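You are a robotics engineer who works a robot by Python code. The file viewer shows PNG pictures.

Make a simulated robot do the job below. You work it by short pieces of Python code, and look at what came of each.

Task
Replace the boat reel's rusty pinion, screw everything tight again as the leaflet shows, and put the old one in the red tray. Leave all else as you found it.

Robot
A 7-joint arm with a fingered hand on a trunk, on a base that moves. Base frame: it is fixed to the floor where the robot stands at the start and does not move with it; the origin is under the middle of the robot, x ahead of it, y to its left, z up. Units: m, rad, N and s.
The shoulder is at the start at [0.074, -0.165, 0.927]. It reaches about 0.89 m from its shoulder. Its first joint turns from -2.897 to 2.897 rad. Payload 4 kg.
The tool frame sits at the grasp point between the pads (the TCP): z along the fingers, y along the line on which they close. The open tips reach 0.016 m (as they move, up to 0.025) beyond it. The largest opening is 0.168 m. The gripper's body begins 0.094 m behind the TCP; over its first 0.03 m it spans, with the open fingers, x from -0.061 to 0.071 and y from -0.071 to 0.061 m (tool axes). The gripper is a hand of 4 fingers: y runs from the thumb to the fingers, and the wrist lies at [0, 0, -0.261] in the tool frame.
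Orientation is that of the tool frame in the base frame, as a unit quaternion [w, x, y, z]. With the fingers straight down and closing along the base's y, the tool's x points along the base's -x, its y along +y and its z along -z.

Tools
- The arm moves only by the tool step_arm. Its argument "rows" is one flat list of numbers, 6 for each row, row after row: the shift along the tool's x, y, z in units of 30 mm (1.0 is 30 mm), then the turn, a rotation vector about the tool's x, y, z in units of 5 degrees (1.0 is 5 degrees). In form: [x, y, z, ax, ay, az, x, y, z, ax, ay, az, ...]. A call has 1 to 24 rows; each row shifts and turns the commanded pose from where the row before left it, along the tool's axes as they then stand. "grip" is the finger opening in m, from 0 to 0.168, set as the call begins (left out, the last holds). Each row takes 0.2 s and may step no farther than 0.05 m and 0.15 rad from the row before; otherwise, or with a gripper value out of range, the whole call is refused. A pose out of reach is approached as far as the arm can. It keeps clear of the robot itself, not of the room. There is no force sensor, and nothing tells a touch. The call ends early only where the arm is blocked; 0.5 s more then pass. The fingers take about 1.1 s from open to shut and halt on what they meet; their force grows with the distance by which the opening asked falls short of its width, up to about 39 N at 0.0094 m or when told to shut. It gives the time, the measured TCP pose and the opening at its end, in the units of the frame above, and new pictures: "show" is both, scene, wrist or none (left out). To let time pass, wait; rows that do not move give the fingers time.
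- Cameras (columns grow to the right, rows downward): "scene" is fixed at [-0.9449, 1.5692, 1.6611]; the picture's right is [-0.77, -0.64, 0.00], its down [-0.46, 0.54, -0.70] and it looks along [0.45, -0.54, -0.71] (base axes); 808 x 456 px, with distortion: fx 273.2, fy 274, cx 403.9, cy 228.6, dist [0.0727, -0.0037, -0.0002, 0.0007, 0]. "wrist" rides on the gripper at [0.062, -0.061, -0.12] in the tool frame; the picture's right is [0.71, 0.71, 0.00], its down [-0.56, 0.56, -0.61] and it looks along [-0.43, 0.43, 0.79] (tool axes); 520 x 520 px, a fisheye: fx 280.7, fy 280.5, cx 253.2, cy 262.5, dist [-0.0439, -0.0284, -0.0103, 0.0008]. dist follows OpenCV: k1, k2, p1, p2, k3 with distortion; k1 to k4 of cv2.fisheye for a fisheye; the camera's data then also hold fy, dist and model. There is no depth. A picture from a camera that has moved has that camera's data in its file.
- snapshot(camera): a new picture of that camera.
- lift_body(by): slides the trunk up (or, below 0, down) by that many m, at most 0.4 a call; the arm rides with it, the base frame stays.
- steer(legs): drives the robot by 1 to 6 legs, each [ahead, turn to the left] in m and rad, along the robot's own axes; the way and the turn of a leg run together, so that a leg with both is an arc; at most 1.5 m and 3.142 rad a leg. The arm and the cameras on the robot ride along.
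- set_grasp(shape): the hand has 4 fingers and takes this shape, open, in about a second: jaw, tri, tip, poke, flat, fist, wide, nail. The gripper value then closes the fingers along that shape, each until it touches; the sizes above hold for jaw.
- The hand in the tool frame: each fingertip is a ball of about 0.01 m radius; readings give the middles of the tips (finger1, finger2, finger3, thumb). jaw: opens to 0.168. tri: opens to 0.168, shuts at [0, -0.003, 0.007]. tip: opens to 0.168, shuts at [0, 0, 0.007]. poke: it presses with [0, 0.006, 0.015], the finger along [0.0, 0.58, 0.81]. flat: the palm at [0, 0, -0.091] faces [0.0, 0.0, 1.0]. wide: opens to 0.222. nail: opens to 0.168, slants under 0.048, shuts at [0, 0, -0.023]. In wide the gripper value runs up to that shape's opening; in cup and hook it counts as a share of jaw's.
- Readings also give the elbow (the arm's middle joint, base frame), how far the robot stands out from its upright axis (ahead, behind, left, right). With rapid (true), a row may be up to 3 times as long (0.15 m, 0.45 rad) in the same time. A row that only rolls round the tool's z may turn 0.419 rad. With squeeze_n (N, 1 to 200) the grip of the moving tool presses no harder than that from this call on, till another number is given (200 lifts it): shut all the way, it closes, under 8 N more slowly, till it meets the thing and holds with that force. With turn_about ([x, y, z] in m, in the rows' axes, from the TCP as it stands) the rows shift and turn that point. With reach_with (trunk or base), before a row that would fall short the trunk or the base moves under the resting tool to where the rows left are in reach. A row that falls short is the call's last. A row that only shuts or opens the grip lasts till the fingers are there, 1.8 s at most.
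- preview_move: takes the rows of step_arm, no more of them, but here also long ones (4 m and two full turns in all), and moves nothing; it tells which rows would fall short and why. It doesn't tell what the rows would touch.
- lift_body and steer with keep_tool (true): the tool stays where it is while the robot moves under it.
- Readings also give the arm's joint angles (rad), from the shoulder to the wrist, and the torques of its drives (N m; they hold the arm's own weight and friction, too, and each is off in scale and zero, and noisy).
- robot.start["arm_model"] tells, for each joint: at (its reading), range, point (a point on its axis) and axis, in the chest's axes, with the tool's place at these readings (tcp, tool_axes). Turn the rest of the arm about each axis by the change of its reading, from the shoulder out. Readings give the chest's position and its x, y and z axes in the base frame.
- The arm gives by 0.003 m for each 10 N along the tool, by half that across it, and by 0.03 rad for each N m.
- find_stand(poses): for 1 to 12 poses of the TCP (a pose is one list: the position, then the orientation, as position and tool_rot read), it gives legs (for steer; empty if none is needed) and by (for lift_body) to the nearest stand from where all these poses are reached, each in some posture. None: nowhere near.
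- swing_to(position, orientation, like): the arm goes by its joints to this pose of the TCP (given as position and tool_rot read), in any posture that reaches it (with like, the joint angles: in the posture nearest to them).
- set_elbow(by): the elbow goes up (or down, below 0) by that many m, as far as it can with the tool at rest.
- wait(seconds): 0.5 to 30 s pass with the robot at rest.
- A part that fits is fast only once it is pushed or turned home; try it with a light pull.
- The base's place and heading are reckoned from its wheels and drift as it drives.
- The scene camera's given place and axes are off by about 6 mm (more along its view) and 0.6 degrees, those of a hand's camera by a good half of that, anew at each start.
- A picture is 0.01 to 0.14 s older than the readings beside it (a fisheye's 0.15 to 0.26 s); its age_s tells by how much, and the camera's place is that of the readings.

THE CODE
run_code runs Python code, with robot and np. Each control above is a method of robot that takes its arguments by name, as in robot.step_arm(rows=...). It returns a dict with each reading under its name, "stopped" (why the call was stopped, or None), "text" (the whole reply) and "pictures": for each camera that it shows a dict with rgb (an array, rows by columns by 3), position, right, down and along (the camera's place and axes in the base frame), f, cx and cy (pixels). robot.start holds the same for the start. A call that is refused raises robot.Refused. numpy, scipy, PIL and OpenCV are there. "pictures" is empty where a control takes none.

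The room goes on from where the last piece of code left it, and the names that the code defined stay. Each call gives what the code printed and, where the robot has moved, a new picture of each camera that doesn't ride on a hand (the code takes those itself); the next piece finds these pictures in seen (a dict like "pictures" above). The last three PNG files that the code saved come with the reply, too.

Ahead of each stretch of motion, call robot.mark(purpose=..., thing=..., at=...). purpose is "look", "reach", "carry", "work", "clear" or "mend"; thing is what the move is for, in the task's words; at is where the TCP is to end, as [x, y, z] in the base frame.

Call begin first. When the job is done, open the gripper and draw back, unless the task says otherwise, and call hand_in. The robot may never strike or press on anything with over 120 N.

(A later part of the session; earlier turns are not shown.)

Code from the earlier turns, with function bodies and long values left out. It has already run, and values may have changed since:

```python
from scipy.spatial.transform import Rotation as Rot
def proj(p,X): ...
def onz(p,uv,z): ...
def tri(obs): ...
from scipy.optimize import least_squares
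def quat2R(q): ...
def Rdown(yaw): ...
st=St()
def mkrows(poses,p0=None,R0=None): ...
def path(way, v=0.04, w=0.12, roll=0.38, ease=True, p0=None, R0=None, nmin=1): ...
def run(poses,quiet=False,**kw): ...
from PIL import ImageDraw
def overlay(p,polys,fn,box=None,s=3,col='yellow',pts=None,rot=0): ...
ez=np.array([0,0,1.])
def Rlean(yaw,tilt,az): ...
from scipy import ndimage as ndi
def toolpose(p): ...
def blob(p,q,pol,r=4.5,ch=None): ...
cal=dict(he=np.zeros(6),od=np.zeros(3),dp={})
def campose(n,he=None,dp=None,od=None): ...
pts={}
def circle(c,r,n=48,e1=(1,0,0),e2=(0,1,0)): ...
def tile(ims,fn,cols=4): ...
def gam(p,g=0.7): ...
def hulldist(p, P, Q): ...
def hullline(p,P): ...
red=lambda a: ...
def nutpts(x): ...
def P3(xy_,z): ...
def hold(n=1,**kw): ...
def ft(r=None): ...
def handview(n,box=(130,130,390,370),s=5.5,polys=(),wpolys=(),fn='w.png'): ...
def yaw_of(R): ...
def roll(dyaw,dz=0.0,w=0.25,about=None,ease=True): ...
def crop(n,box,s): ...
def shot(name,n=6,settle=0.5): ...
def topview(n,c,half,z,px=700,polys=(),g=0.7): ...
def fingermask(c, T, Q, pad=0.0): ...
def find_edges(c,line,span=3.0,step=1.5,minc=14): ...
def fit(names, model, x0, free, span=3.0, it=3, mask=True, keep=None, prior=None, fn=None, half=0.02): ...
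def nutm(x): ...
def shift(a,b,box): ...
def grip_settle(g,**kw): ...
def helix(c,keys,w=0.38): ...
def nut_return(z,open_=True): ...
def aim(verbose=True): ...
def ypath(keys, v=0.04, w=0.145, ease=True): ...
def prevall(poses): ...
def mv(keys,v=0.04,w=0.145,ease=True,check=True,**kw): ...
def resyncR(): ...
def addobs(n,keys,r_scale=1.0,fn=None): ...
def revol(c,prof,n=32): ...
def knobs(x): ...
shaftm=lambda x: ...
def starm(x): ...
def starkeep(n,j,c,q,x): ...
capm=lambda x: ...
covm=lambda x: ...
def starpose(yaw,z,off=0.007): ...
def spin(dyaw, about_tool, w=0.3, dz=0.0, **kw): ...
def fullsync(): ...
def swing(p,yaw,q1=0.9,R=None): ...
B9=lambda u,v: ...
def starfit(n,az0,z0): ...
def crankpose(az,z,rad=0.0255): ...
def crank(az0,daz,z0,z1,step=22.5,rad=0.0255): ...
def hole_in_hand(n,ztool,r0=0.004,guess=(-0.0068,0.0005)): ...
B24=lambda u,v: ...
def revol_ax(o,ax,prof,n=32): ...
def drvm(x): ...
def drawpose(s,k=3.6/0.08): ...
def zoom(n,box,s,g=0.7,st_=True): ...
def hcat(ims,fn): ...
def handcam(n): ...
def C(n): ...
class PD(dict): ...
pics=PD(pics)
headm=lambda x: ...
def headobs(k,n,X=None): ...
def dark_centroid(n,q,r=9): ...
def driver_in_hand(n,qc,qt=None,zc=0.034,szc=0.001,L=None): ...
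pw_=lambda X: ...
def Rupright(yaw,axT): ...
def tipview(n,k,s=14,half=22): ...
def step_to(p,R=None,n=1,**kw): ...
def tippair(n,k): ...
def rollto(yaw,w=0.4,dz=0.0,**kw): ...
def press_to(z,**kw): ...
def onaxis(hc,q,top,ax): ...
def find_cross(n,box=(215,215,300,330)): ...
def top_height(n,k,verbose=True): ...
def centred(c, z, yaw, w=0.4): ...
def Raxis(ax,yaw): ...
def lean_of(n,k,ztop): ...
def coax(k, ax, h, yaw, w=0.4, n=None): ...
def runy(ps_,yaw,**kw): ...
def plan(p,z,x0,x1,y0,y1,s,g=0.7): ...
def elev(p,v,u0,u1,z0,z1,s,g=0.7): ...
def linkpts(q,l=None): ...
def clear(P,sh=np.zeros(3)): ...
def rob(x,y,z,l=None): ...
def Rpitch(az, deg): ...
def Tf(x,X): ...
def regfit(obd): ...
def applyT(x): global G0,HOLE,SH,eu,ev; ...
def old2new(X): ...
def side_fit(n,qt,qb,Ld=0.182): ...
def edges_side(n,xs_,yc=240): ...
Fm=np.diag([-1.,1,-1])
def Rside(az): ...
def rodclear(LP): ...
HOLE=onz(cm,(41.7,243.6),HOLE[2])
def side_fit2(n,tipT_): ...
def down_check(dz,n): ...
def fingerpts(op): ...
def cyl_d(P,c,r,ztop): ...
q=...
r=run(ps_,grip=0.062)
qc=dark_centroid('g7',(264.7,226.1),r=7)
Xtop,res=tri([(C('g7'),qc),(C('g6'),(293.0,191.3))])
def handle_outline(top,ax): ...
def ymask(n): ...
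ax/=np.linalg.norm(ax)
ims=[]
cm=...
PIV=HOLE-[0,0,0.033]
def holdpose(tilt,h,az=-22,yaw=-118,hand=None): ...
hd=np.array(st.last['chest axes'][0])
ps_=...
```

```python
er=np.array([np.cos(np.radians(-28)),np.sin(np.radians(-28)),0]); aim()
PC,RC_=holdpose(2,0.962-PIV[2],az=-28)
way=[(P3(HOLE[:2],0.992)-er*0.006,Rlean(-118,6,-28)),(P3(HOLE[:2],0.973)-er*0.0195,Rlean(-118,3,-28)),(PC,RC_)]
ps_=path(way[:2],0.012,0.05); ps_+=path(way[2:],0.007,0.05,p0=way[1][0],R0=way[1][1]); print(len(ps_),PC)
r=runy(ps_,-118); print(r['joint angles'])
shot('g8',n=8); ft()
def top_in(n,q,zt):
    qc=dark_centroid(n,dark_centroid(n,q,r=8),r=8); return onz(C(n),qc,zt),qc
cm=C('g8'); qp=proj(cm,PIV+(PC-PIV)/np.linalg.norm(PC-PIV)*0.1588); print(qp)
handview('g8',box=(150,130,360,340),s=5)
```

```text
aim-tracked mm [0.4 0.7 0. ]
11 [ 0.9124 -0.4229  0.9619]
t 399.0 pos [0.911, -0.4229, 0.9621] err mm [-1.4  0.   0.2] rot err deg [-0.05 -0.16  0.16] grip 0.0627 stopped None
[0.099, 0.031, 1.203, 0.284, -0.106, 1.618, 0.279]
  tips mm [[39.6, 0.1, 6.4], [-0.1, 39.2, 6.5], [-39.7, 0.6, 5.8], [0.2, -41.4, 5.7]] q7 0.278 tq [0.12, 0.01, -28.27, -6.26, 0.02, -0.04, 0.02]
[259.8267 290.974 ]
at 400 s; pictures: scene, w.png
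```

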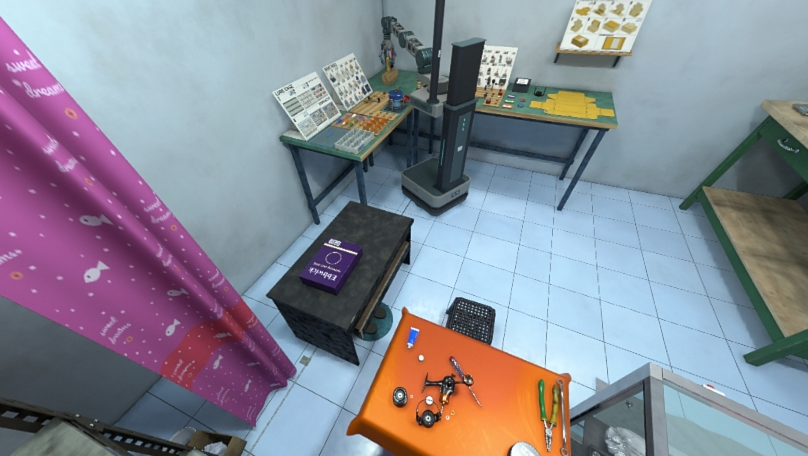

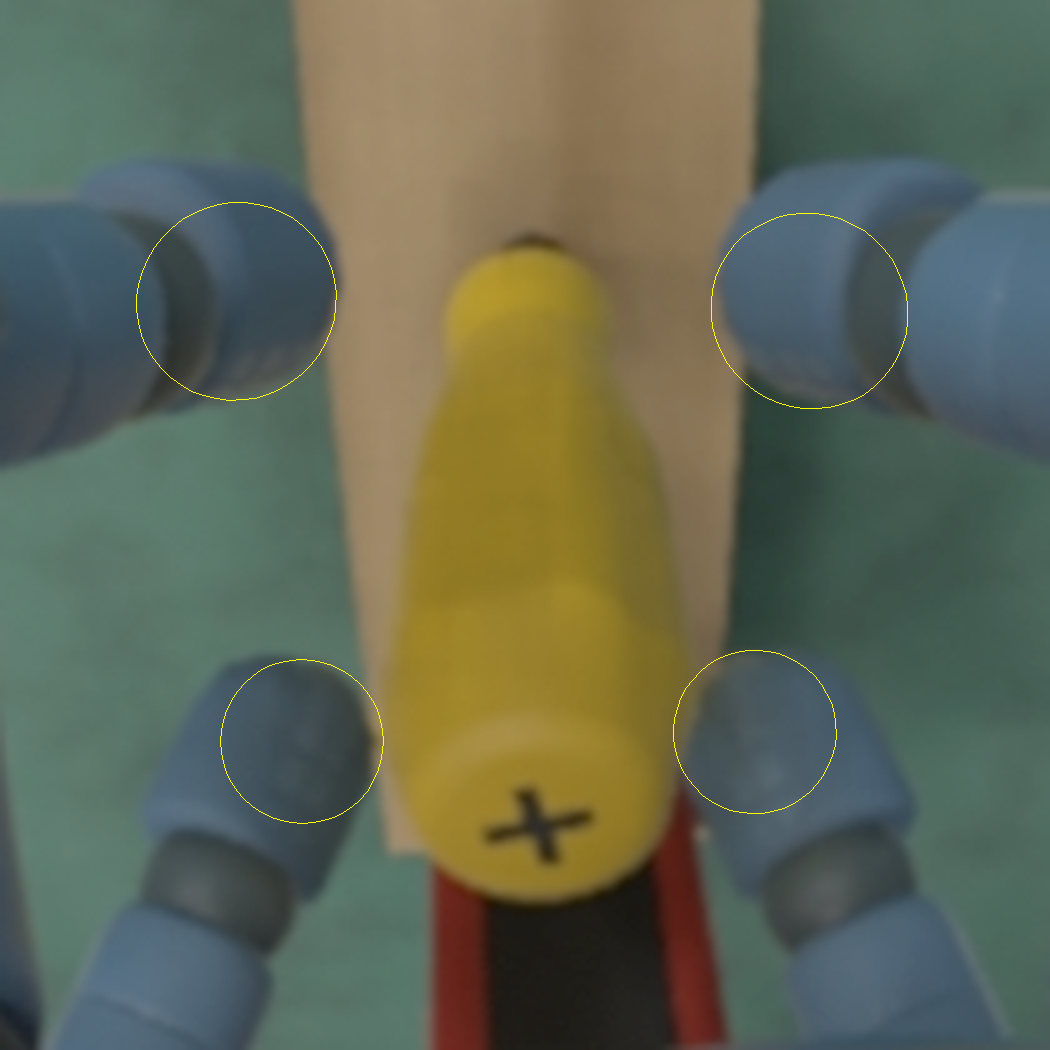

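```python
for zt in(0.995,0.996,0.997):
    X,qc=top_in('g8',(257,295),zt); cm=C('g8'); ax=(X-PIV)/np.linalg.norm(X-PIV); Xg=X-ax*0.040; print(zt,qc,X-HOLE,'lean',np.round(np.degrees(ax[:2]),2),'in tool',np.round(cm['Rt'].T@(Xg-cm['tcp'])*1000,1),'ax in tool',np.round(np.degrees((cm['Rt'].T@ax)[:2]),2))
cm=gam(C('g8')); X,qc=top_in('g8',(257,295),0.996); ax=(X-PIV)/np.linalg.norm(X-PIV)
hm=revol_ax(X,-ax,[(0.0115,0),(0.0158,0.016),(0.015,0.058),(0.0112,0.082),(0.012,0.101)],40)
overlay(cm,[hm[i*41:(i+1)*41] for i in range(5)]+[circle(HOLE,0.0048,30)],'w.png',(200,160,310,320),7); 0
```

```text
0.995 [257.4036 294.8764] [-0.0048 -0.0011  0.1246] lean [-1.73 -0.4 ] in tool [-2.   2.9  6.9] ax in tool [-1.09  0.77]
0.996 [257.4036 294.8764] [-0.0051 -0.0001  0.1256] lean [-1.85 -0.04] in tool [-1.4  2.4  5.9] ax in tool [-0.83  0.5 ]
0.997 [257.4036 294.8764] [-0.0055  0.0009  0.1266] lean [-1.97  0.32] in tool [-0.9  1.8  4.8] ax in tool [-0.57  0.23]
at 400 s; pictures: w.png
```

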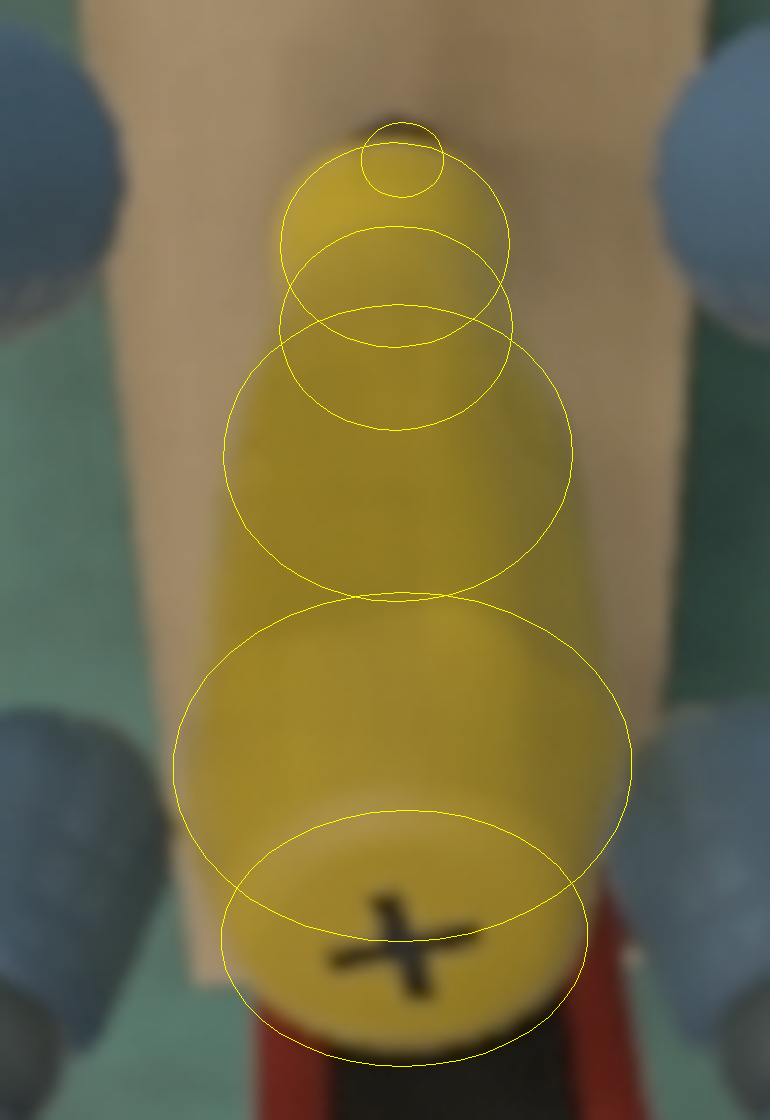

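```python
aim(); r=run([(st.p+np.array([0.0006,-0.0008,0])*k,Rlean(-118,2,-28+10*k)) for k in(1,2)])
shot('g9',n=4); X,qc=top_in('g9',(255,293),0.9962); cm=C('g9'); ax=(X-PIV)/np.linalg.norm(X-PIV); off=cm['Rt'].T@(X-ax*0.04-cm['tcp']); print(qc,np.round(off*1000,1))
if np.hypot(off[0],off[1])<0.0018:
    r=grip_settle(0.0,squeeze_n=30); ft(r); print(r['grip_width'])
    shot('g10',n=6,settle=0); handview('g10',box=(150,130,360,340),s=5)
```

```text
aim-tracked mm [-0.   0.9 -0.1]
t 400.6 pos [0.9103, -0.4223, 0.9609] err mm [-3.3  2.2 -1. ] rot err deg [-0.43 -0.18  0.25] grip 0.0627 stopped None
[259.4102 293.9777] [-0.1  2.1  4.6]
at 401 s; pictures: scene
```

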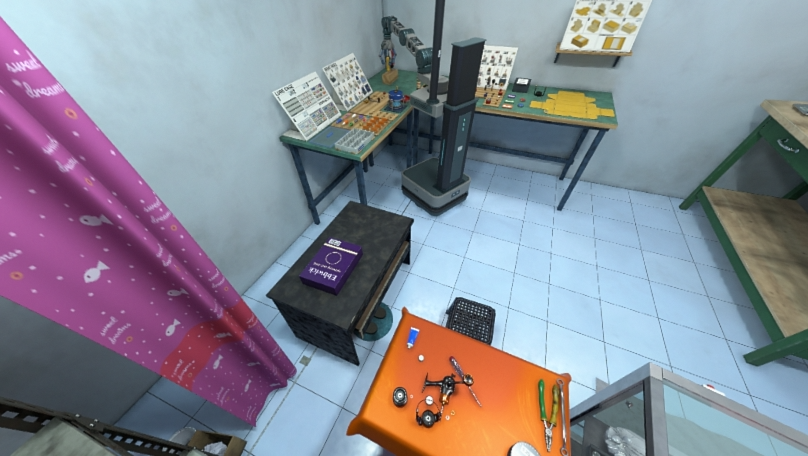

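```python
r=grip_settle(0.0,squeeze_n=30); ft(r); print(r['grip_width'],r['position'])
shot('g10',n=6,settle=0); handview('g10',box=(150,130,360,340),s=5)
X,qc=top_in('g10',(258,293),0.9962); cm=C('g10'); ax=(X-PIV)/np.linalg.norm(X-PIV); print(qc,np.round(cm['Rt'].T@(X-ax*0.04-cm['tcp'])*1000,1),np.round(cm['Rt'].T@(X-ax*0.189-cm['tcp'])*1000,1))
```

```text
tips mm [[18.3, 0.0, 4.9], [0.0, 23.4, 6.0], [-23.5, 0.1, 3.7], [1.0, -20.3, 5.2]] q7 0.269 tq [0.32, 1.28, -28.96, -6.58, -0.1, 0.34, 0.0]
0.0297 [0.9105, -0.4224, 0.9603]
[253.6535 297.4351] [-2.3  1.5  4.1] [  0.5   1.7 153.1]
at 404 s; pictures: scene, w.png
```

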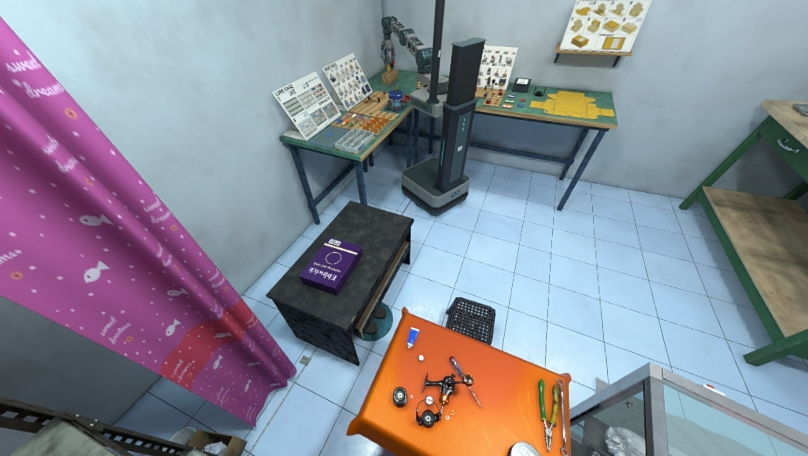

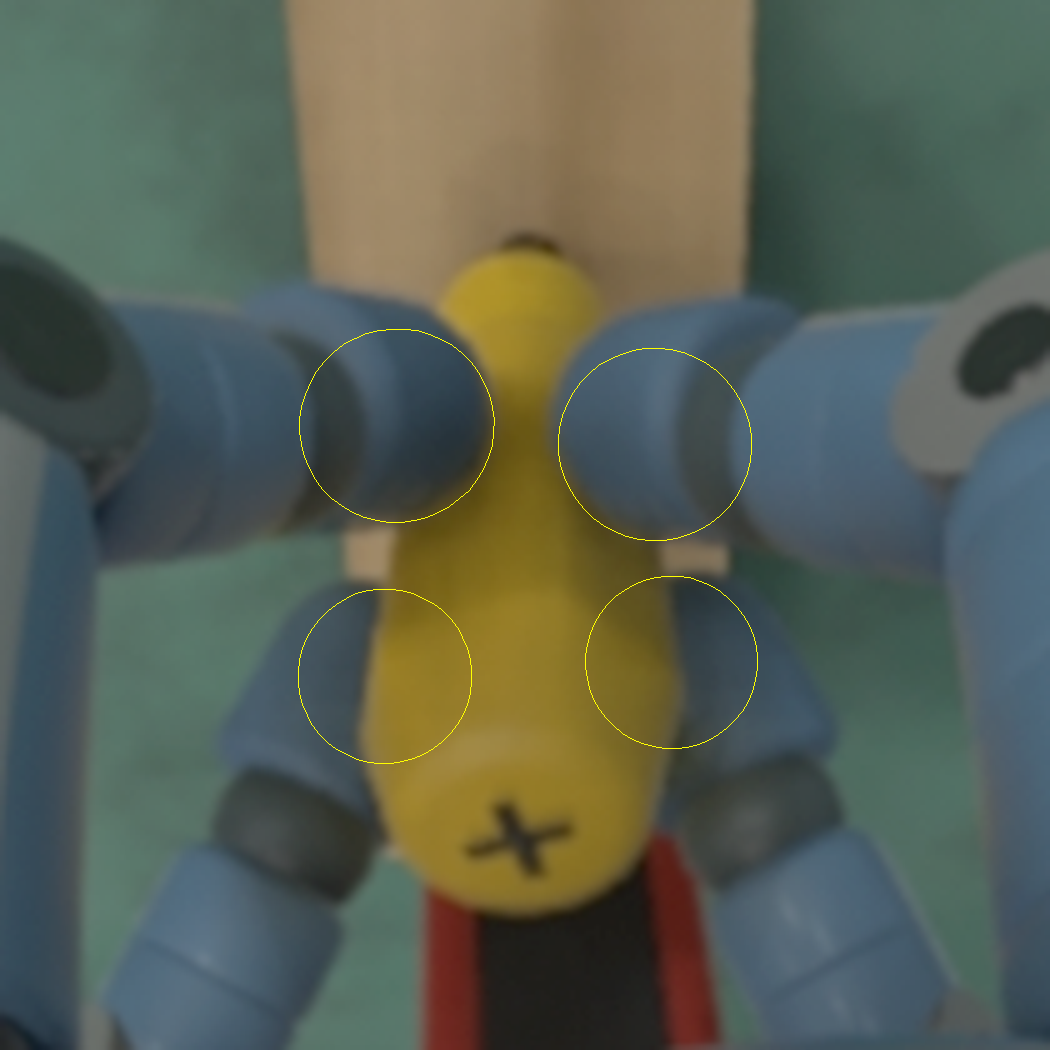

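```python
axl2=np.array([np.sin(np.radians(-17)),-np.cos(np.radians(-17)),0]); print(Rot.from_rotvec(axl2*0.05).apply(ez))
GH=(np.array([0.9112,-0.4228,0.961]),st.R.copy())
def drawpose2(s,G=None):
    G=G or GH; Q=Rot.from_rotvec(axl2*np.radians(np.interp(s,[0,0.01,0.03,0.05,0.07,0.085],[0,0.7,1.7,2.7,3.5,4.2]))).as_matrix(); up=-G[1][:,2]
    return (HOLE+Q@(G[0]+up*s-HOLE),Q@G[1])
robot.mark(purpose='carry',thing='screwdriver to the back cover screw',at=[float(pts['sB'][0]),float(pts['sB'][1]),1.055])
aim(); ps_=[drawpose2(s) for s in(0.004,0.014,0.028,0.045,0.063,0.082)]
p0_,R0_=ps_[-1]
ps_+=path([(np.array([0.85,-0.385,1.065]),Rlean(-122,4,-20)),(np.array([0.62,-0.12,1.078]),Rdown(-140)),(P3(pts['sB'][:2],1.056),Rdown(-145))],0.042,0.12,p0=p0_,R0=R0_)
print(len(ps_)); r=runy(ps_,-145,squeeze_n=25); print(r['joint angles'])
shot('g11',n=8); ft(); cm=C('g11'); print(proj(cm,pts['sB']))
hcat([zoom('g11',(170,100,340,330),4),zoom('g11',(232,135,276,185),18,g=1.0)],'w.png')
```

```text
[-0.0478  0.0146  0.9988]
  aim-tracked mm [-3.5  1.4 -1. ]
20
t 408.4 pos [0.5508, -0.0562, 1.0524] err mm [-1.9  1.  -3.6] rot err deg [-0.25  0.04  0.17] grip 0.0297 stopped None
[-0.511, -0.236, -0.482, 2.306, 0.01, 1.318, 1.51]
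  tips mm [[16.9, 0.2, 5.0], [-0.4, 21.8, 5.8], [-23.5, 0.1, 3.7], [1.0, -20.3, 5.2]] q7 1.511 tq [0.74, -0.11, -3.89, -6.58, -0.18, -0.02, -0.01]
[256.051  155.4766]
at 409 s; pictures: scene, w.png
```

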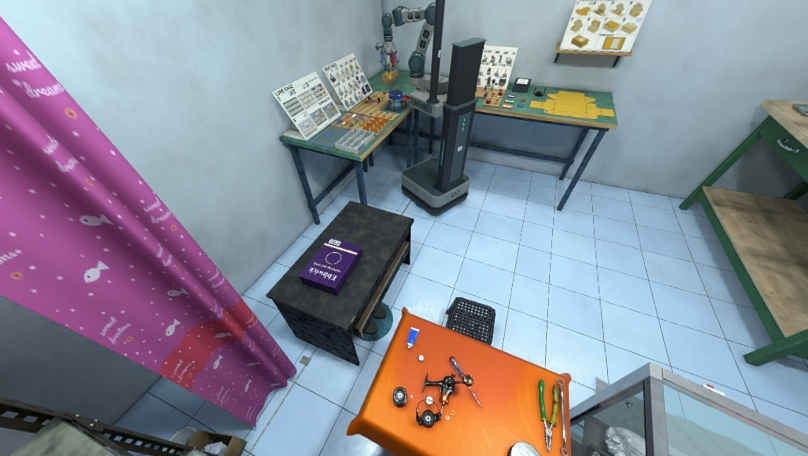

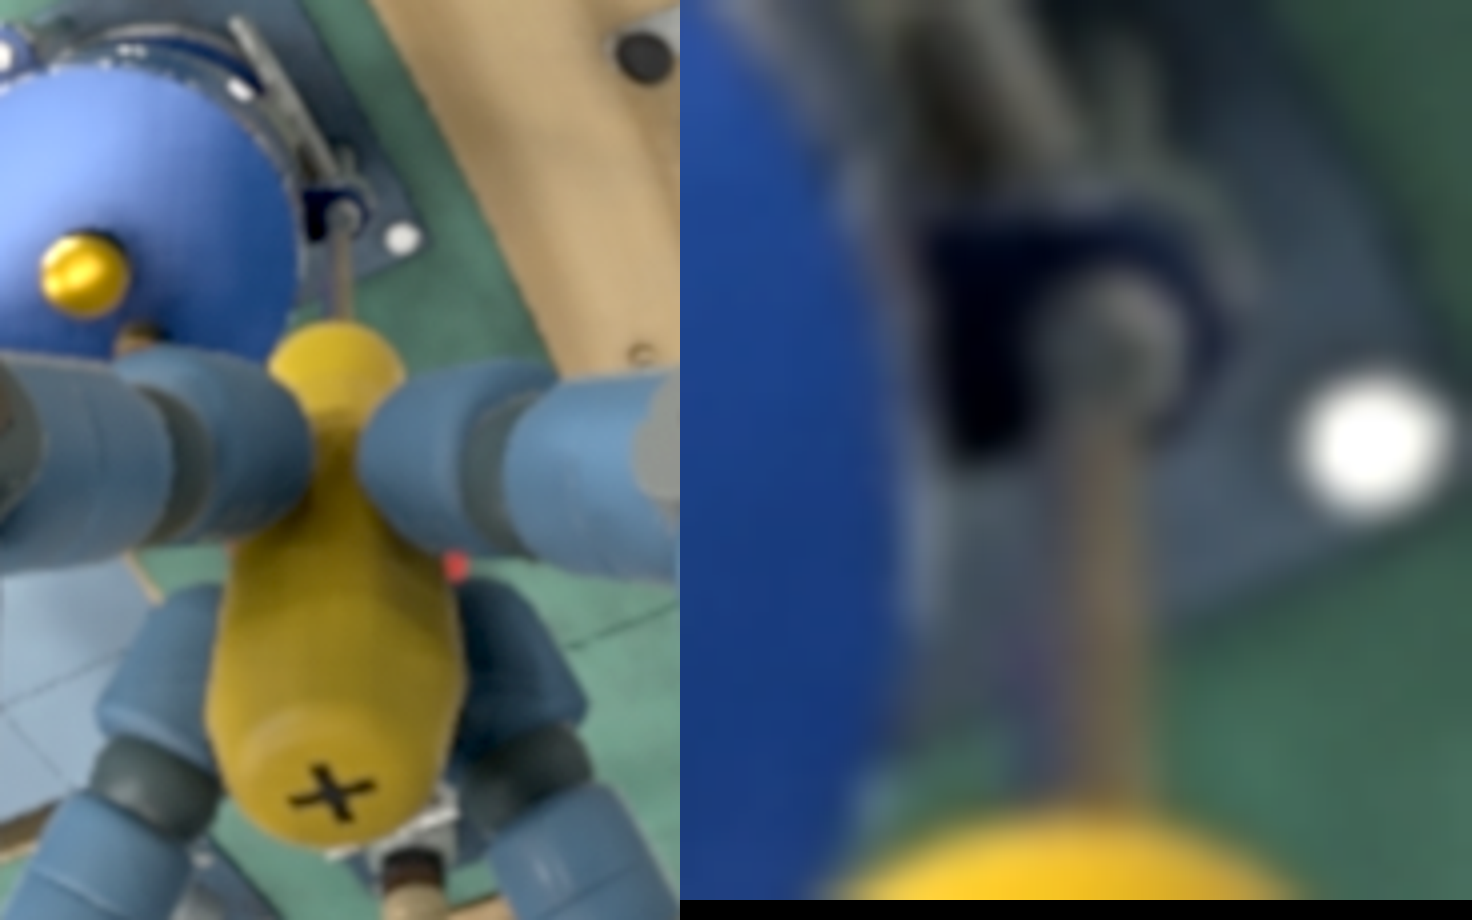

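```python
def fer_edge(n):
    rgb=pics[n]['rgb'].astype(np.float32); yl=(rgb[...,0]+rgb[...,1])/2-rgb[...,2]
    sub=yl[170:200,238:272]; pk=np.percentile(sub,85); m=sub>0.6*pk; lab,k=ndi.label(m); m=lab==(np.bincount(lab[lab>0]).argmax()); ys,xs_=np.where(m); y0=ys.min(); cx=xs_[ys<=y0+4].mean()+238; cy=170+y0+16.5
    Q=[]
    for a in np.radians(np.r_[np.arange(-68,-17,6),np.arange(20,69,6)]):
        rr=np.arange(10,23,0.25); v=ndi.map_coordinates(yl,[cy-rr*np.cos(a),cx+rr*np.sin(a)],order=1); g=-np.gradient(ndi.gaussian_filter1d(v,2)); i=g.argmax(); sl=slice(max(i-6,0),i+7); w=np.clip(g[sl]-0.3*g[i],0,None); r0=(rr[sl]*w).sum()/w.sum()
        Q.append((cx+r0*np.sin(a),cy-r0*np.cos(a)))
    return np.array(Q)
def drv(n,ht,L=0.189,verbose=True,q=None):
    hc=C('@'+n); qc=dark_centroid(n,dark_centroid(n,q if q is not None else (253,296),r=8),r=8); Q=fer_edge(n); top=onz(hc,qc,ht)
    def geo(x): a=np.array([x[0],x[1],1]); return a/np.linalg.norm(a)
    s=least_squares(lambda x:hulldist(hc,revol_ax(top-geo(x)*0.1005,geo(x),[(0.0118,0),(0.0118,0.006)],64),Q),[0.,0.],x_scale=0.01,loss='soft_l1',f_scale=0.3); a=geo(s.x)
    tp=Fm@(top-a*L)
    if verbose: print(n,'cross',np.round(qc,1),'top',np.round(Fm@top*1000,1),'tip',np.round(tp*1000,1),'grip',np.round(Fm@(top-a*(ht+0.005))*1000,1)[:2],'res',np.std(s.fun).round(2))
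    return tp,Fm@a
sB_old=np.array([0.5557,-0.0635,0.8862])
for n in('d13','d16','d17','d18','d25','d26'):
    tp,a=drv(n,0.0375); cm=C(n); print('    tip-screw in tool',np.round((tp-cm['Rt'].T@(sB_old-cm['tcp']))*1000,1),'world',np.round((cm['tcp']+cm['Rt']@tp-sB_old)*1000,1))
for n in('g10','g11'): tp,a=drv(n,0.036)
cm=C('g11'); print('tip-screw',np.round((cm['tcp']+cm['Rt']@tp-pts['sB'])*1000,1)); q=headobs('sB','g11'); print(q,onz(cm,q,0.8862)-pts['sB'])
for n in('d23','d29'): q=headobs('sB',n,sB_old); print(n,onz(C(n),q,0.8862)-sB_old)
```

```text
d13 cross [255.7 295.4] top [ -0.4   0.  -37.5] tip [  0.8  -0.8 151.5] grip [-0.1 -0.2] res 0.18
    tip-screw in tool [ 1.  -0.1  0.9] world [ 1.  -0.1 -0.9]
d16 cross [255.7 296.5] top [ -0.9   0.5 -37.5] tip [  0.4  -0.7 151.5] grip [-0.6  0.2] res 0.19
    tip-screw in tool [-0.  -0.3  1.4] world [ 0.   0.3 -1.4]
d17 cross [254.9 296. ] top [ -0.9   0.1 -37.5] tip [ -0.1  -0.3 151.5] grip [-0.7 -0. ] res 0.23
    tip-screw in tool [-0.9  0.1  1.2] world [-0.6  0.7 -1.2]
d18 cross [254.4 295.6] top [ -0.9  -0.3 -37.5] tip [  1.    0.1 151.5] grip [-0.5 -0.2] res 0.27
    tip-screw in tool [-0.1  0.5  1.1] world [-0.2 -0.5 -1.1]
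d25 cross [253.1 295.3] top [ -1.1  -0.8 -37.5] tip [  1.7  -0.8 151.5] grip [-0.5 -0.8] res 0.24
    tip-screw in tool [ 0.3 -1.1  1.6] world [-0.4  1.  -1.6]
d26 cross [253.1 295. ] top [ -1.   -0.9 -37.5] tip [  1.1   0.8 151.5] grip [-0.5 -0.5] res 0.17
    tip-screw in tool [ 0.1 -0.1  1.7] world [ 0.1 -0.  -1.7]
g10 cross [253.7 297.4] top [ -3.    1.4 -36. ] tip [  0.8  -1.3 152.9] grip [-2.1  0.8] res 0.12
g11 cross [253.  298.1] top [ -3.5   1.4 -36. ] tip [  0.8  -2.2 152.9] grip [-2.5  0.6] res 0.25
tip-screw [-2.7  2.4 13.1]
[255.6649 154.1716] [-0.0002  0.0015 -0.    ]
d23 [-0.0001  0.0013  0.    ]
d29 [0.0007 0.0005 0.    ]
at 409 s; pictures: none, as the robot has not moved
```

```python
def mark_az(n,ht):
    cm=C(n); q=dark_centroid(n,dark_centroid(n,(253,296),r=8),r=8); P=onz(cm,q,cm['tcp'][2]+ht); an=np.radians(np.arange(0,360,3)); G=pics[n]['rgb'][...,0].astype(float); v=0
    for rr in(0.003,0.004,0.005):
        u=proj(cm,P+rr*np.c_[np.cos(an),np.sin(an),0*an]); v=v-ndi.map_coordinates(G,[u[:,1],u[:,0]],order=1)
    a=np.degrees(np.angle((v*np.exp(4j*an)).sum()))/4; return a,(a-yaw_of(cm['Rt'])+45)%90-45
print(mark_az('g11',0.036),mark_az('d26',0.0375))
HT=0.036; tipT,axT=drv('g11',HT)
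fullsync(); st.yaw=yaw_of(st.R); print(st.yaw)
def tip_now(r=None):
    r=r or st.last; return np.array(r['position'])+quat2R(r['tool_rot'])@tipT
def tpose(X,yaw): R=Rdown(yaw); return (np.array(X)-R@tipT,R)
def tip_to(X,yaw,n,**kw):
    aim(False); X0=st.p+st.R@tipT; y0=st.yaw
    r=run([tpose(X0+(np.array(X)-X0)*k/n,y0+(yaw-y0)*k/n) for k in range(1,n+1)],quiet=True,**kw); st.yaw=yaw; return r
def tstat(tag,k):
    e=(tip_now()-pts[k])*1000; c=(st.p+st.R@tipT-pts[k])*1000; l=st.last; re=np.degrees(Rot.from_matrix(quat2R(l['tool_rot'])@st.R.T).as_rotvec())
    print(f"{tag} t{l['clock']} tip{np.round(e,1)} cmd{np.round(c,1)} rotz {re[2]:.2f} tq7 {l['joint torques'][6]} tq34 {l['joint torques'][2:4]} q1 {l['joint angles'][0]}"); return e
mih=mark_az('g11',HT)[1]; Y0=(0-mih+190)%90-190; print('Y0',Y0)
```

```text
(np.float64(9.12819274049923), np.float64(-26.152905009618934)) (np.float64(-8.948243213674456), np.float64(-44.07854853163619))
g11 cross [253.  298.1] top [ -3.5   1.4 -36. ] tip [  0.8  -2.2 152.9] grip [-2.5  0.6] res 0.25
-144.61543137211024
Y0 -153.84709499038107
at 409 s; pictures: scene
```

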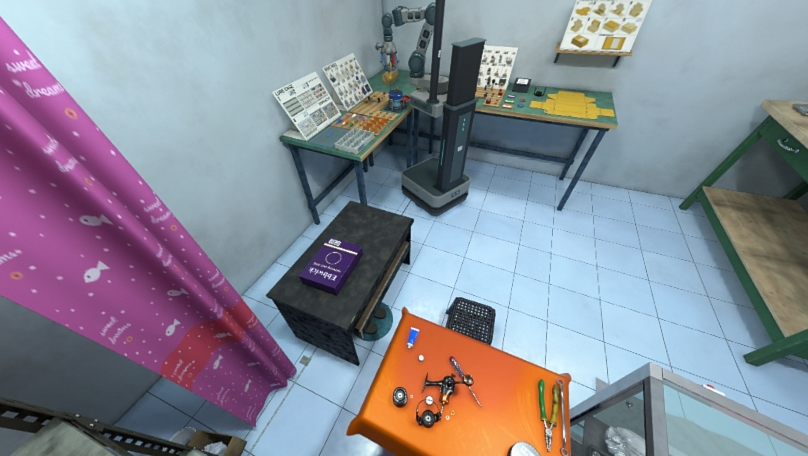

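```python
Y0=-154; S_=pts['sB']
robot.mark(purpose='work',thing='back cover screw',at=[float(S_[0]),float(S_[1]),1.036])
r=tip_to(S_+[0,0,0.0052],Y0,4); shot('g12',n=4); tstat('hover','sB'); drv('g12',HT)
zoom('g12',(232,135,276,185),14,g=1.0).save('w.png')
```

```text
hover t410.8 tip[0.7 0.5 5.7] cmd[0.  0.  5.2] rotz -0.12 tq7 -0.02 tq34 [-3.99, -6.83] q1 -0.529
g12 cross [253.3 297.5] top [ -3.1   1.3 -36. ] tip [  0.4  -1.9 152.9] grip [-2.4  0.6] res 0.26
at 411 s; pictures: scene, w.png
```

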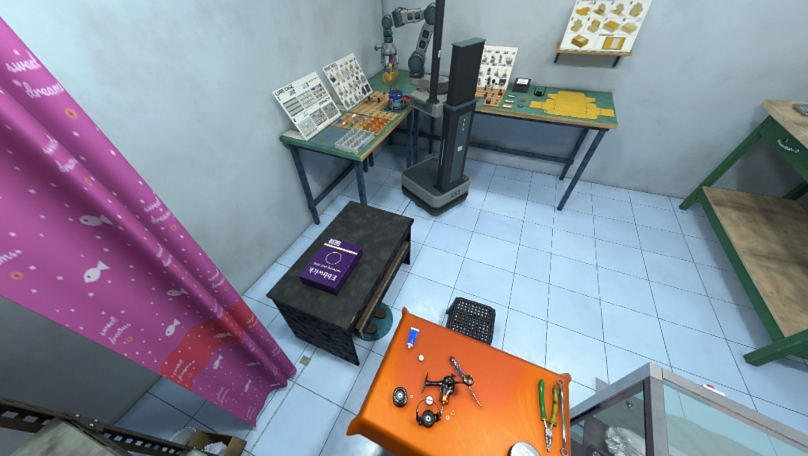

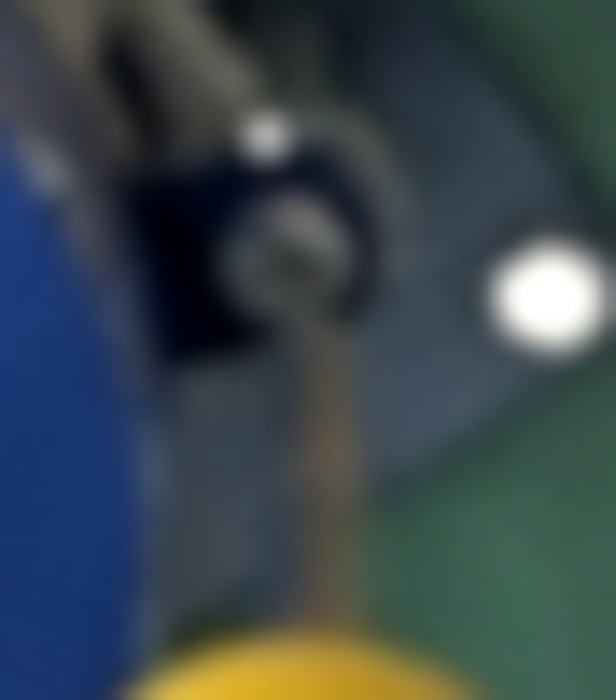

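```python
for n,X0_,ht in(('d23',sB_old,0.0375),('d24',sB_old,0.0375),('g11',pts['sB'],HT),('g12',pts['sB'],HT)):
    tp,a=drv(n,ht,verbose=False); cm=C(n); q=headobs('sB',n,X0_); Xs=onz(cm,q,0.8862); Xt=cm['tcp']+cm['Rt']@tp
    print(n,'head px',np.round(q,1),'pred',np.round(proj(cm,X0_),1),'tip px',np.round(proj(cm,Xt),1),'head-pred mm',np.round((Xs-X0_)*1000,1)[:2],'tip-head mm',np.round((Xt-Xs)*1000,1), 'tool tilt',np.round(np.degrees(cm['Rt'][:2,2]),2), 'pose diff',np.round((toolpose(pics[n])[0]-pics[n]['last']['position'])*1000,1))
def boltobs(n,keys=('boltBL','boltBR','boltFL','boltFR','T1','T2','T3')):
    o={}; cm=C(n); ims=[]
    for k in keys:
        q=proj(cm,pts[k]); 
        if not(25<q[0]<495 and 15<q[1]<330): continue
        q1=q
        for i in range(3): q1=blob(pics[n],q1,1 if k[0]=='b' else -1,5.5 if k[0]=='b' else 4.5)
        o[k]=q1; x0,y0=int(q[0])-12,int(q[1])-12; im=crop(n,(x0,y0,x0+25,y0+25),8); d=ImageDraw.Draw(im)
        for qq,col in((q,'red'),(q1,'cyan')):
            x,y=(qq+.5-[x0,y0])*8; d.line([(x-5,y),(x+5,y)],fill=col); d.line([(x,y-5),(x,y+5)],fill=col)
        d.text((2,2),n+' '+k,fill='yellow'); ims.append(im)
    return o,ims
o11,i1=boltobs('g11'); o12,i2=boltobs('g12'); tile(i1+i2,'w.png',cols=7)
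```

```text
d23 head px [252.9 155.9] pred [253.3 157. ] tip px [254.8 157.6] head-pred mm [-0.1  1.3] tip-head mm [ 1.9 -0.   7.4] tool tilt [ 0.08 -0.21] pose diff [-0.5 -1.8  0.5]
d24 head px [254.4 155.8] pred [255.4 156.3] tip px [254.9 157.6] head-pred mm [-0.9  0.7] tip-head mm [ 0.4 -0.4  5.3] tool tilt [ 0.06 -0.13] pose diff [-0.6 -1.5 -0.1]
g11 head px [255.7 154.2] pred [256.1 155.5] tip px [253.2 157.2] head-pred mm [-0.2  1.5] tip-head mm [-2.5  0.9 13.1] tool tilt [ 0.03 -0.12] pose diff [-1.5 -1.1 -0.5]
g12 head px [252.1 153.3] pred [253.1 155.6] tip px [253.1 157.7] head-pred mm [-0.1  2.7] tip-head mm [-0.2 -3.3  5.6] tool tilt [ 0.04 -0.16] pose diff [-2.2 -1.7 -0.5]
at 411 s; pictures: w.png
```

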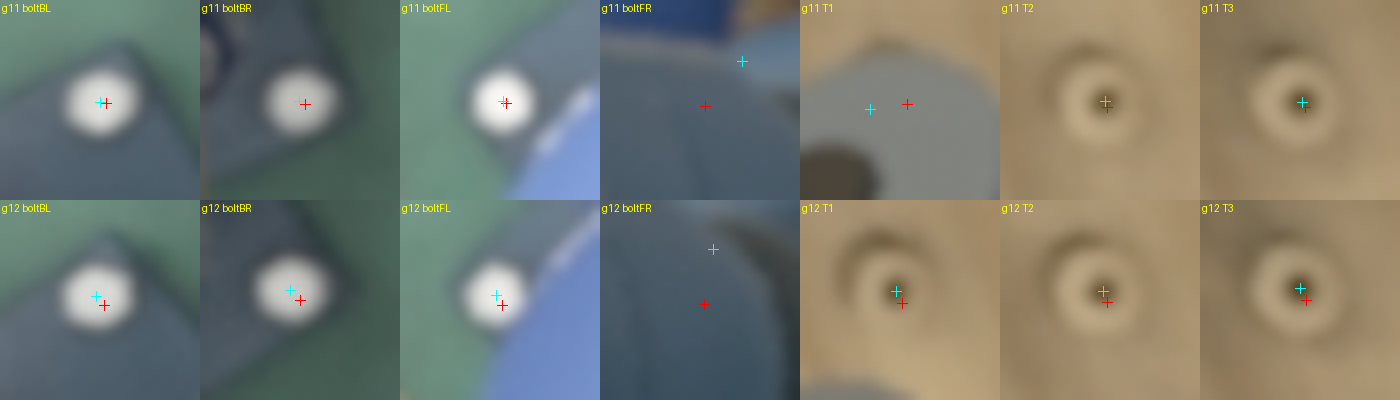

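```python
PTS_OLD={'boltBL':[0.5354,0.0215,0.8085],'boltBR':[0.5707,-0.0954,0.8083],'boltFL':[0.4185,-0.0138,0.808],'boltFR':[0.454,-0.1308,0.8081],'T1':[0.6998,-0.1471,0.8197],'T2':[0.6885,-0.1097,0.8195],'T3':[0.6773,-0.0723,0.8192],'sB':[0.5557,-0.0635,0.8862],'sF':[0.4488,-0.0958,0.8862],'sL':[0.477,0.0042,0.8866]}
def marks(n,P=None,cm=None):
    # bolts and tubes that really show in picture n
    P=P or pts; cm=cm or C(n); o={}; G=pics[n]['rgb'].astype(float).mean(2); an=np.linspace(0,2*np.pi,16,endpoint=False)
    for k in('boltBL','boltBR','boltFL','boltFR','T1','T2','T3'):
        X=np.array(P[k]); q=proj(cm,X)
        if np.hypot(q[0]-253,q[1]-262)>250 or q[1]<12 or q[1]>335: continue
        s=280/np.linalg.norm(X-cm['position']); q1=q
        for i in range(3): q1=blob(pics[n],q1,1 if k[0]=='b' else -1,max(4.5,(0.0075 if k[0]=='b' else 0.0045)*s))
        if not np.all(np.isfinite(q1)) or np.linalg.norm(q1-q)>3.5: continue
        ring=lambda r_: ndi.map_coordinates(G,np.array(proj(cm,X+r_*np.c_[np.cos(an),np.sin(an),0*an])+(q1-q)).T[::-1],order=1)
        if k[0]=='b': i_,o_=ring(0.003),ring(0.0085); good=i_.min()>1.25*np.percentile(o_,90)
        else: i_,o_=ring(0.0007),ring(0.005); good=i_.mean()<0.85*o_.min()
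        if good: o[k]=q1
    return o
def fixpose(n,P=None,verbose=False):
    P=P or pts; o=marks(n,P,campose(n,dp=np.zeros(6)))
    def f(dp): 
        c_=campose(n,dp=dp); return np.concatenate([dp[:3]/np.array([2,2,0.6]),dp[3:]/0.08]+[(proj(c_,P[k])-q)/0.2 for k,q in o.items()])
    s=least_squares(f,np.zeros(6),loss='soft_l1',f_scale=2); cal['dp'][n]=s.x
    if verbose: print(n,list(o),np.round(s.x,2),'cost',round(s.cost,1))
    return len(o)
for n in('d13','d16','d17','d18','d25','d26','d24'):
    fixpose(n,PTS_OLD,True); tp,a=drv(n,0.0375,verbose=False); cm=C(n); e=cm['tcp']+cm['Rt']@tp-sB_old; print('     tip-screw world',np.round(e*1000,1),'tool',np.round(cm['Rt'].T@e*1000,1))
for n in('d23','d24','d29'):
    fixpose(n,PTS_OLD); q=headobs('sB',n,sB_old); print(n,'head',np.round((onz(C(n),q,0.8862)-sB_old)*1000,1))
for n in('g11','g12'):
    fixpose(n,None,True); tp,a=drv(n,HT,verbose=False); cm=C(n); e=cm['tcp']+cm['Rt']@tp-pts['sB']; q=headobs('sB',n); print('     tip-screw',np.round(e*1000,1),'head',np.round((onz(cm,q,0.8862)-pts['sB'])*1000,1))
```

```text
d13 ['boltBL', 'boltBR', 'T1', 'T2', 'T3'] [-1.11 -0.41 -0.14  0.01  0.   -0.16] cost 3.5
     tip-screw world [-0.1 -0.5 -1. ] tool [-0.   0.5  1. ]
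d16 ['boltBL', 'boltBR', 'T1', 'T2', 'T3'] [-0.35 -0.47 -0.57  0.    0.01 -0.09] cost 2.6
     tip-screw world [-0.3 -0.2 -2. ] tool [-0.3  0.2  2. ]
d17 ['boltBL', 'boltBR', 'T1', 'T2', 'T3'] [ 0.12 -0.33 -0.43  0.    0.   -0.08] cost 1.8
     tip-screw world [-0.5  0.4 -1.6] tool [-0.6  0.2  1.6]
d18 ['boltBL', 'boltBR', 'T1', 'T2', 'T3'] [-0.05 -0.17 -0.14  0.01  0.   -0.05] cost 0.8
     tip-screw world [-0.3 -0.6 -1.2] tool [-0.1  0.7  1.2]
d25 ['boltBL', 'boltBR', 'boltFL', 'T2', 'T3'] [ 0.02 -0.37  0.22 -0.   -0.02 -0.13] cost 2.9
     tip-screw world [-0.3  0.7 -1.4] tool [ 0.1 -0.8  1.4]
d26 ['boltBL', 'boltBR', 'T1', 'T2', 'T3'] [-0.45  0.4   0.27  0.01  0.   -0.05] cost 0.7
     tip-screw world [-0.3  0.4 -1.5] tool [-0.5  0.   1.5]
d24 ['boltBL', 'boltBR', 'boltFL', 'T2', 'T3'] [ 0.25  0.08 -0.42  0.   -0.01 -0.09] cost 2.1
     tip-screw world [-0.2  0.3  4.9] tool [-0.  -0.4 -4.9]
d23 head [-0.4  0.5  0. ]
d24 head [-0.6  0.8  0. ]
d29 head [-0.3  0.1  0. ]
g11 ['boltBL', 'boltBR', 'boltFL', 'T2', 'T3'] [ 0.57 -0.66  0.08  0.   -0.   -0.08] cost 2.2
     tip-screw [-2.1  1.7 13.2] head [ 0.4  1.  -0. ]
g12 ['boltBL', 'boltBR', 'boltFL', 'T1', 'T2', 'T3'] [ 0.56 -2.07  0.36 -0.01  0.01 -0.01] cost 3.5
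     tip-screw [ 0.3 -2.7  5.9] head [ 0.4  0.7 -0. ]
at 411 s; pictures: none, as the robot has not moved
```

```python
NS=[0]
def look_tip(k,tag='',n=3,settle=0.5):
    global tipT
    NS[0]+=1; nm='k%d'%NS[0]; shot(nm,n=n,settle=settle); m=fixpose(nm); tp,a=drv(nm,HT,verbose=False); cm=C(nm); tipT=0.4*tipT+0.6*tp
    e=cm['tcp']+cm['Rt']@tp-pts[k]; l=st.last; f_=np.array(l['fingertips']); re=np.degrees(Rot.from_matrix(quat2R(l['tool_rot'])@st.R.T).as_rotvec())
    print(f"{nm} {tag} t{l['clock']} yaw{st.yaw:.0f} tip{np.round(e*1000,1)} cmd{np.round((st.p+st.R@tipT-pts[k])*1000,1)} m{m} inhand{np.round(tp[:2]*1000,1)} cross{np.round(dark_centroid(nm,dark_centroid(nm,(253,296),r=8),r=8),1)} mk{mark_az(nm,HT)[1]:.0f} r{np.round(np.hypot(f_[:,0],f_[:,1])*1000).astype(int)} rz{re[2]:.1f} tq7 {l['joint torques'][6]} q1 {l['joint angles'][0]}")
    return e
def nudge(d,n,**kw):
    aim(False); return run([(st.p+np.array(d)*i/n,st.R) for i in range(1,n+1)],quiet=True,**kw)
nudge([-0.0004,0.0025,-0.0015],2); e=look_tip('sB','hover')
if np.hypot(e[0]+0.0003,e[1])<0.0012:
    nudge([-(e[0]+0.0003)*0.7,-e[1]*0.7,-e[2]-0.0045],4); e=look_tip('sB','seat')
hcat([zoom('k%d'%i,(232,135,276,185),14,g=1.0) for i in range(1,NS[0]+1)],'w.png')
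```

```text
k1 hover t412.3 yaw-154 tip[-1.3 -1.1  4.5] cmd[-1.3  1.8  3.7] m6 inhand[-1.1 -1.8] cross[254.  296.8] mk-26 r[17 22 24 20] rz-0.1 tq7 -0.02 q1 -0.534
at 412 s; pictures: scene, w.png
```

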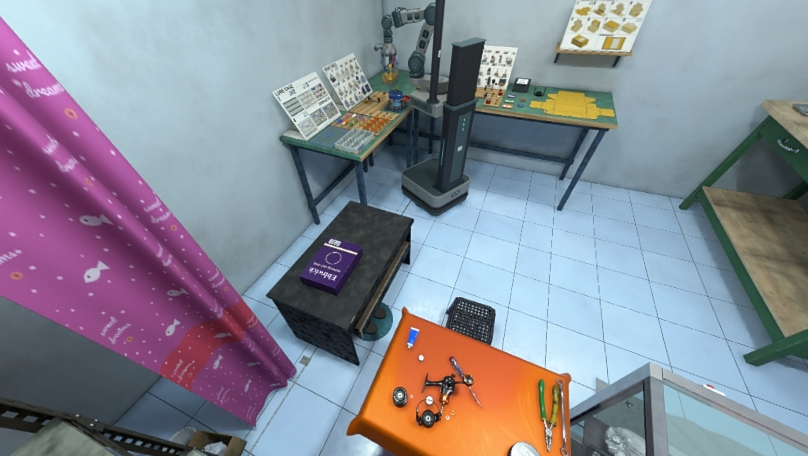

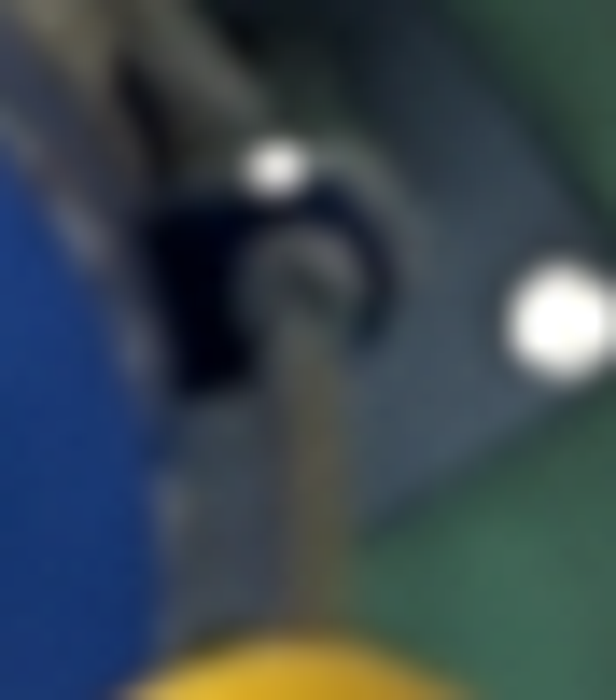

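```python
nudge([0.0004,0.0008,-0.003],2); nudge([0,0,-0.0055],3); e=look_tip('sB','seat')
hcat([zoom('k%d'%i,(232,135,276,185),14,g=1.0) for i in range(1,NS[0]+1)],'w.png')
```

```text
k2 seat t414.9 yaw-154 tip[-0.3 -1.7  0.5] cmd[-0.5  0.7 -3.8] m6 inhand[-1.9 -0.8] cross[253.9 296.6] mk-26 r[17 22 24 20] rz-0.1 tq7 0.01 q1 -0.534
at 415 s; pictures: scene, w.png
```

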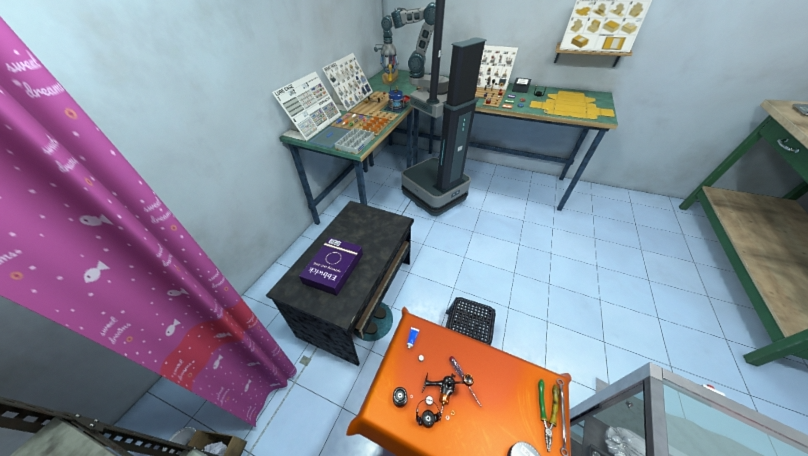

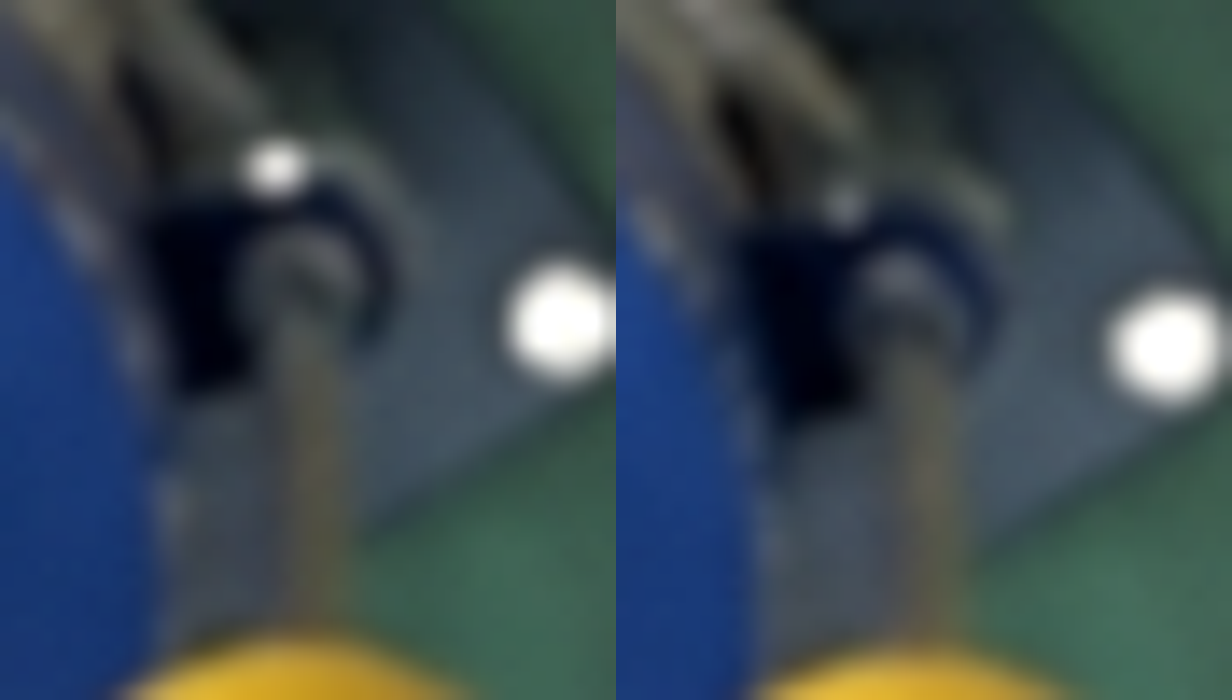

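```python
nudge([0,0.0003,0.0065],2); nudge([0.0001,0.0014,0.0],2); e=look_tip('sB','hover')
hcat([zoom('k%d'%i,(232,135,276,185),14,g=1.0) for i in range(NS[0]-1,NS[0]+1)],'w.png')
```

```text
k3 hover t417.3 yaw-154 tip[-0.2 -0.2  2.1] cmd[-0.4  1.8  2.7] m6 inhand[-1.6 -0.3] cross[253.4 296.2] mk-26 r[17 22 24 20] rz-0.1 tq7 0.03 q1 -0.541
at 417 s; pictures: scene, w.png
```

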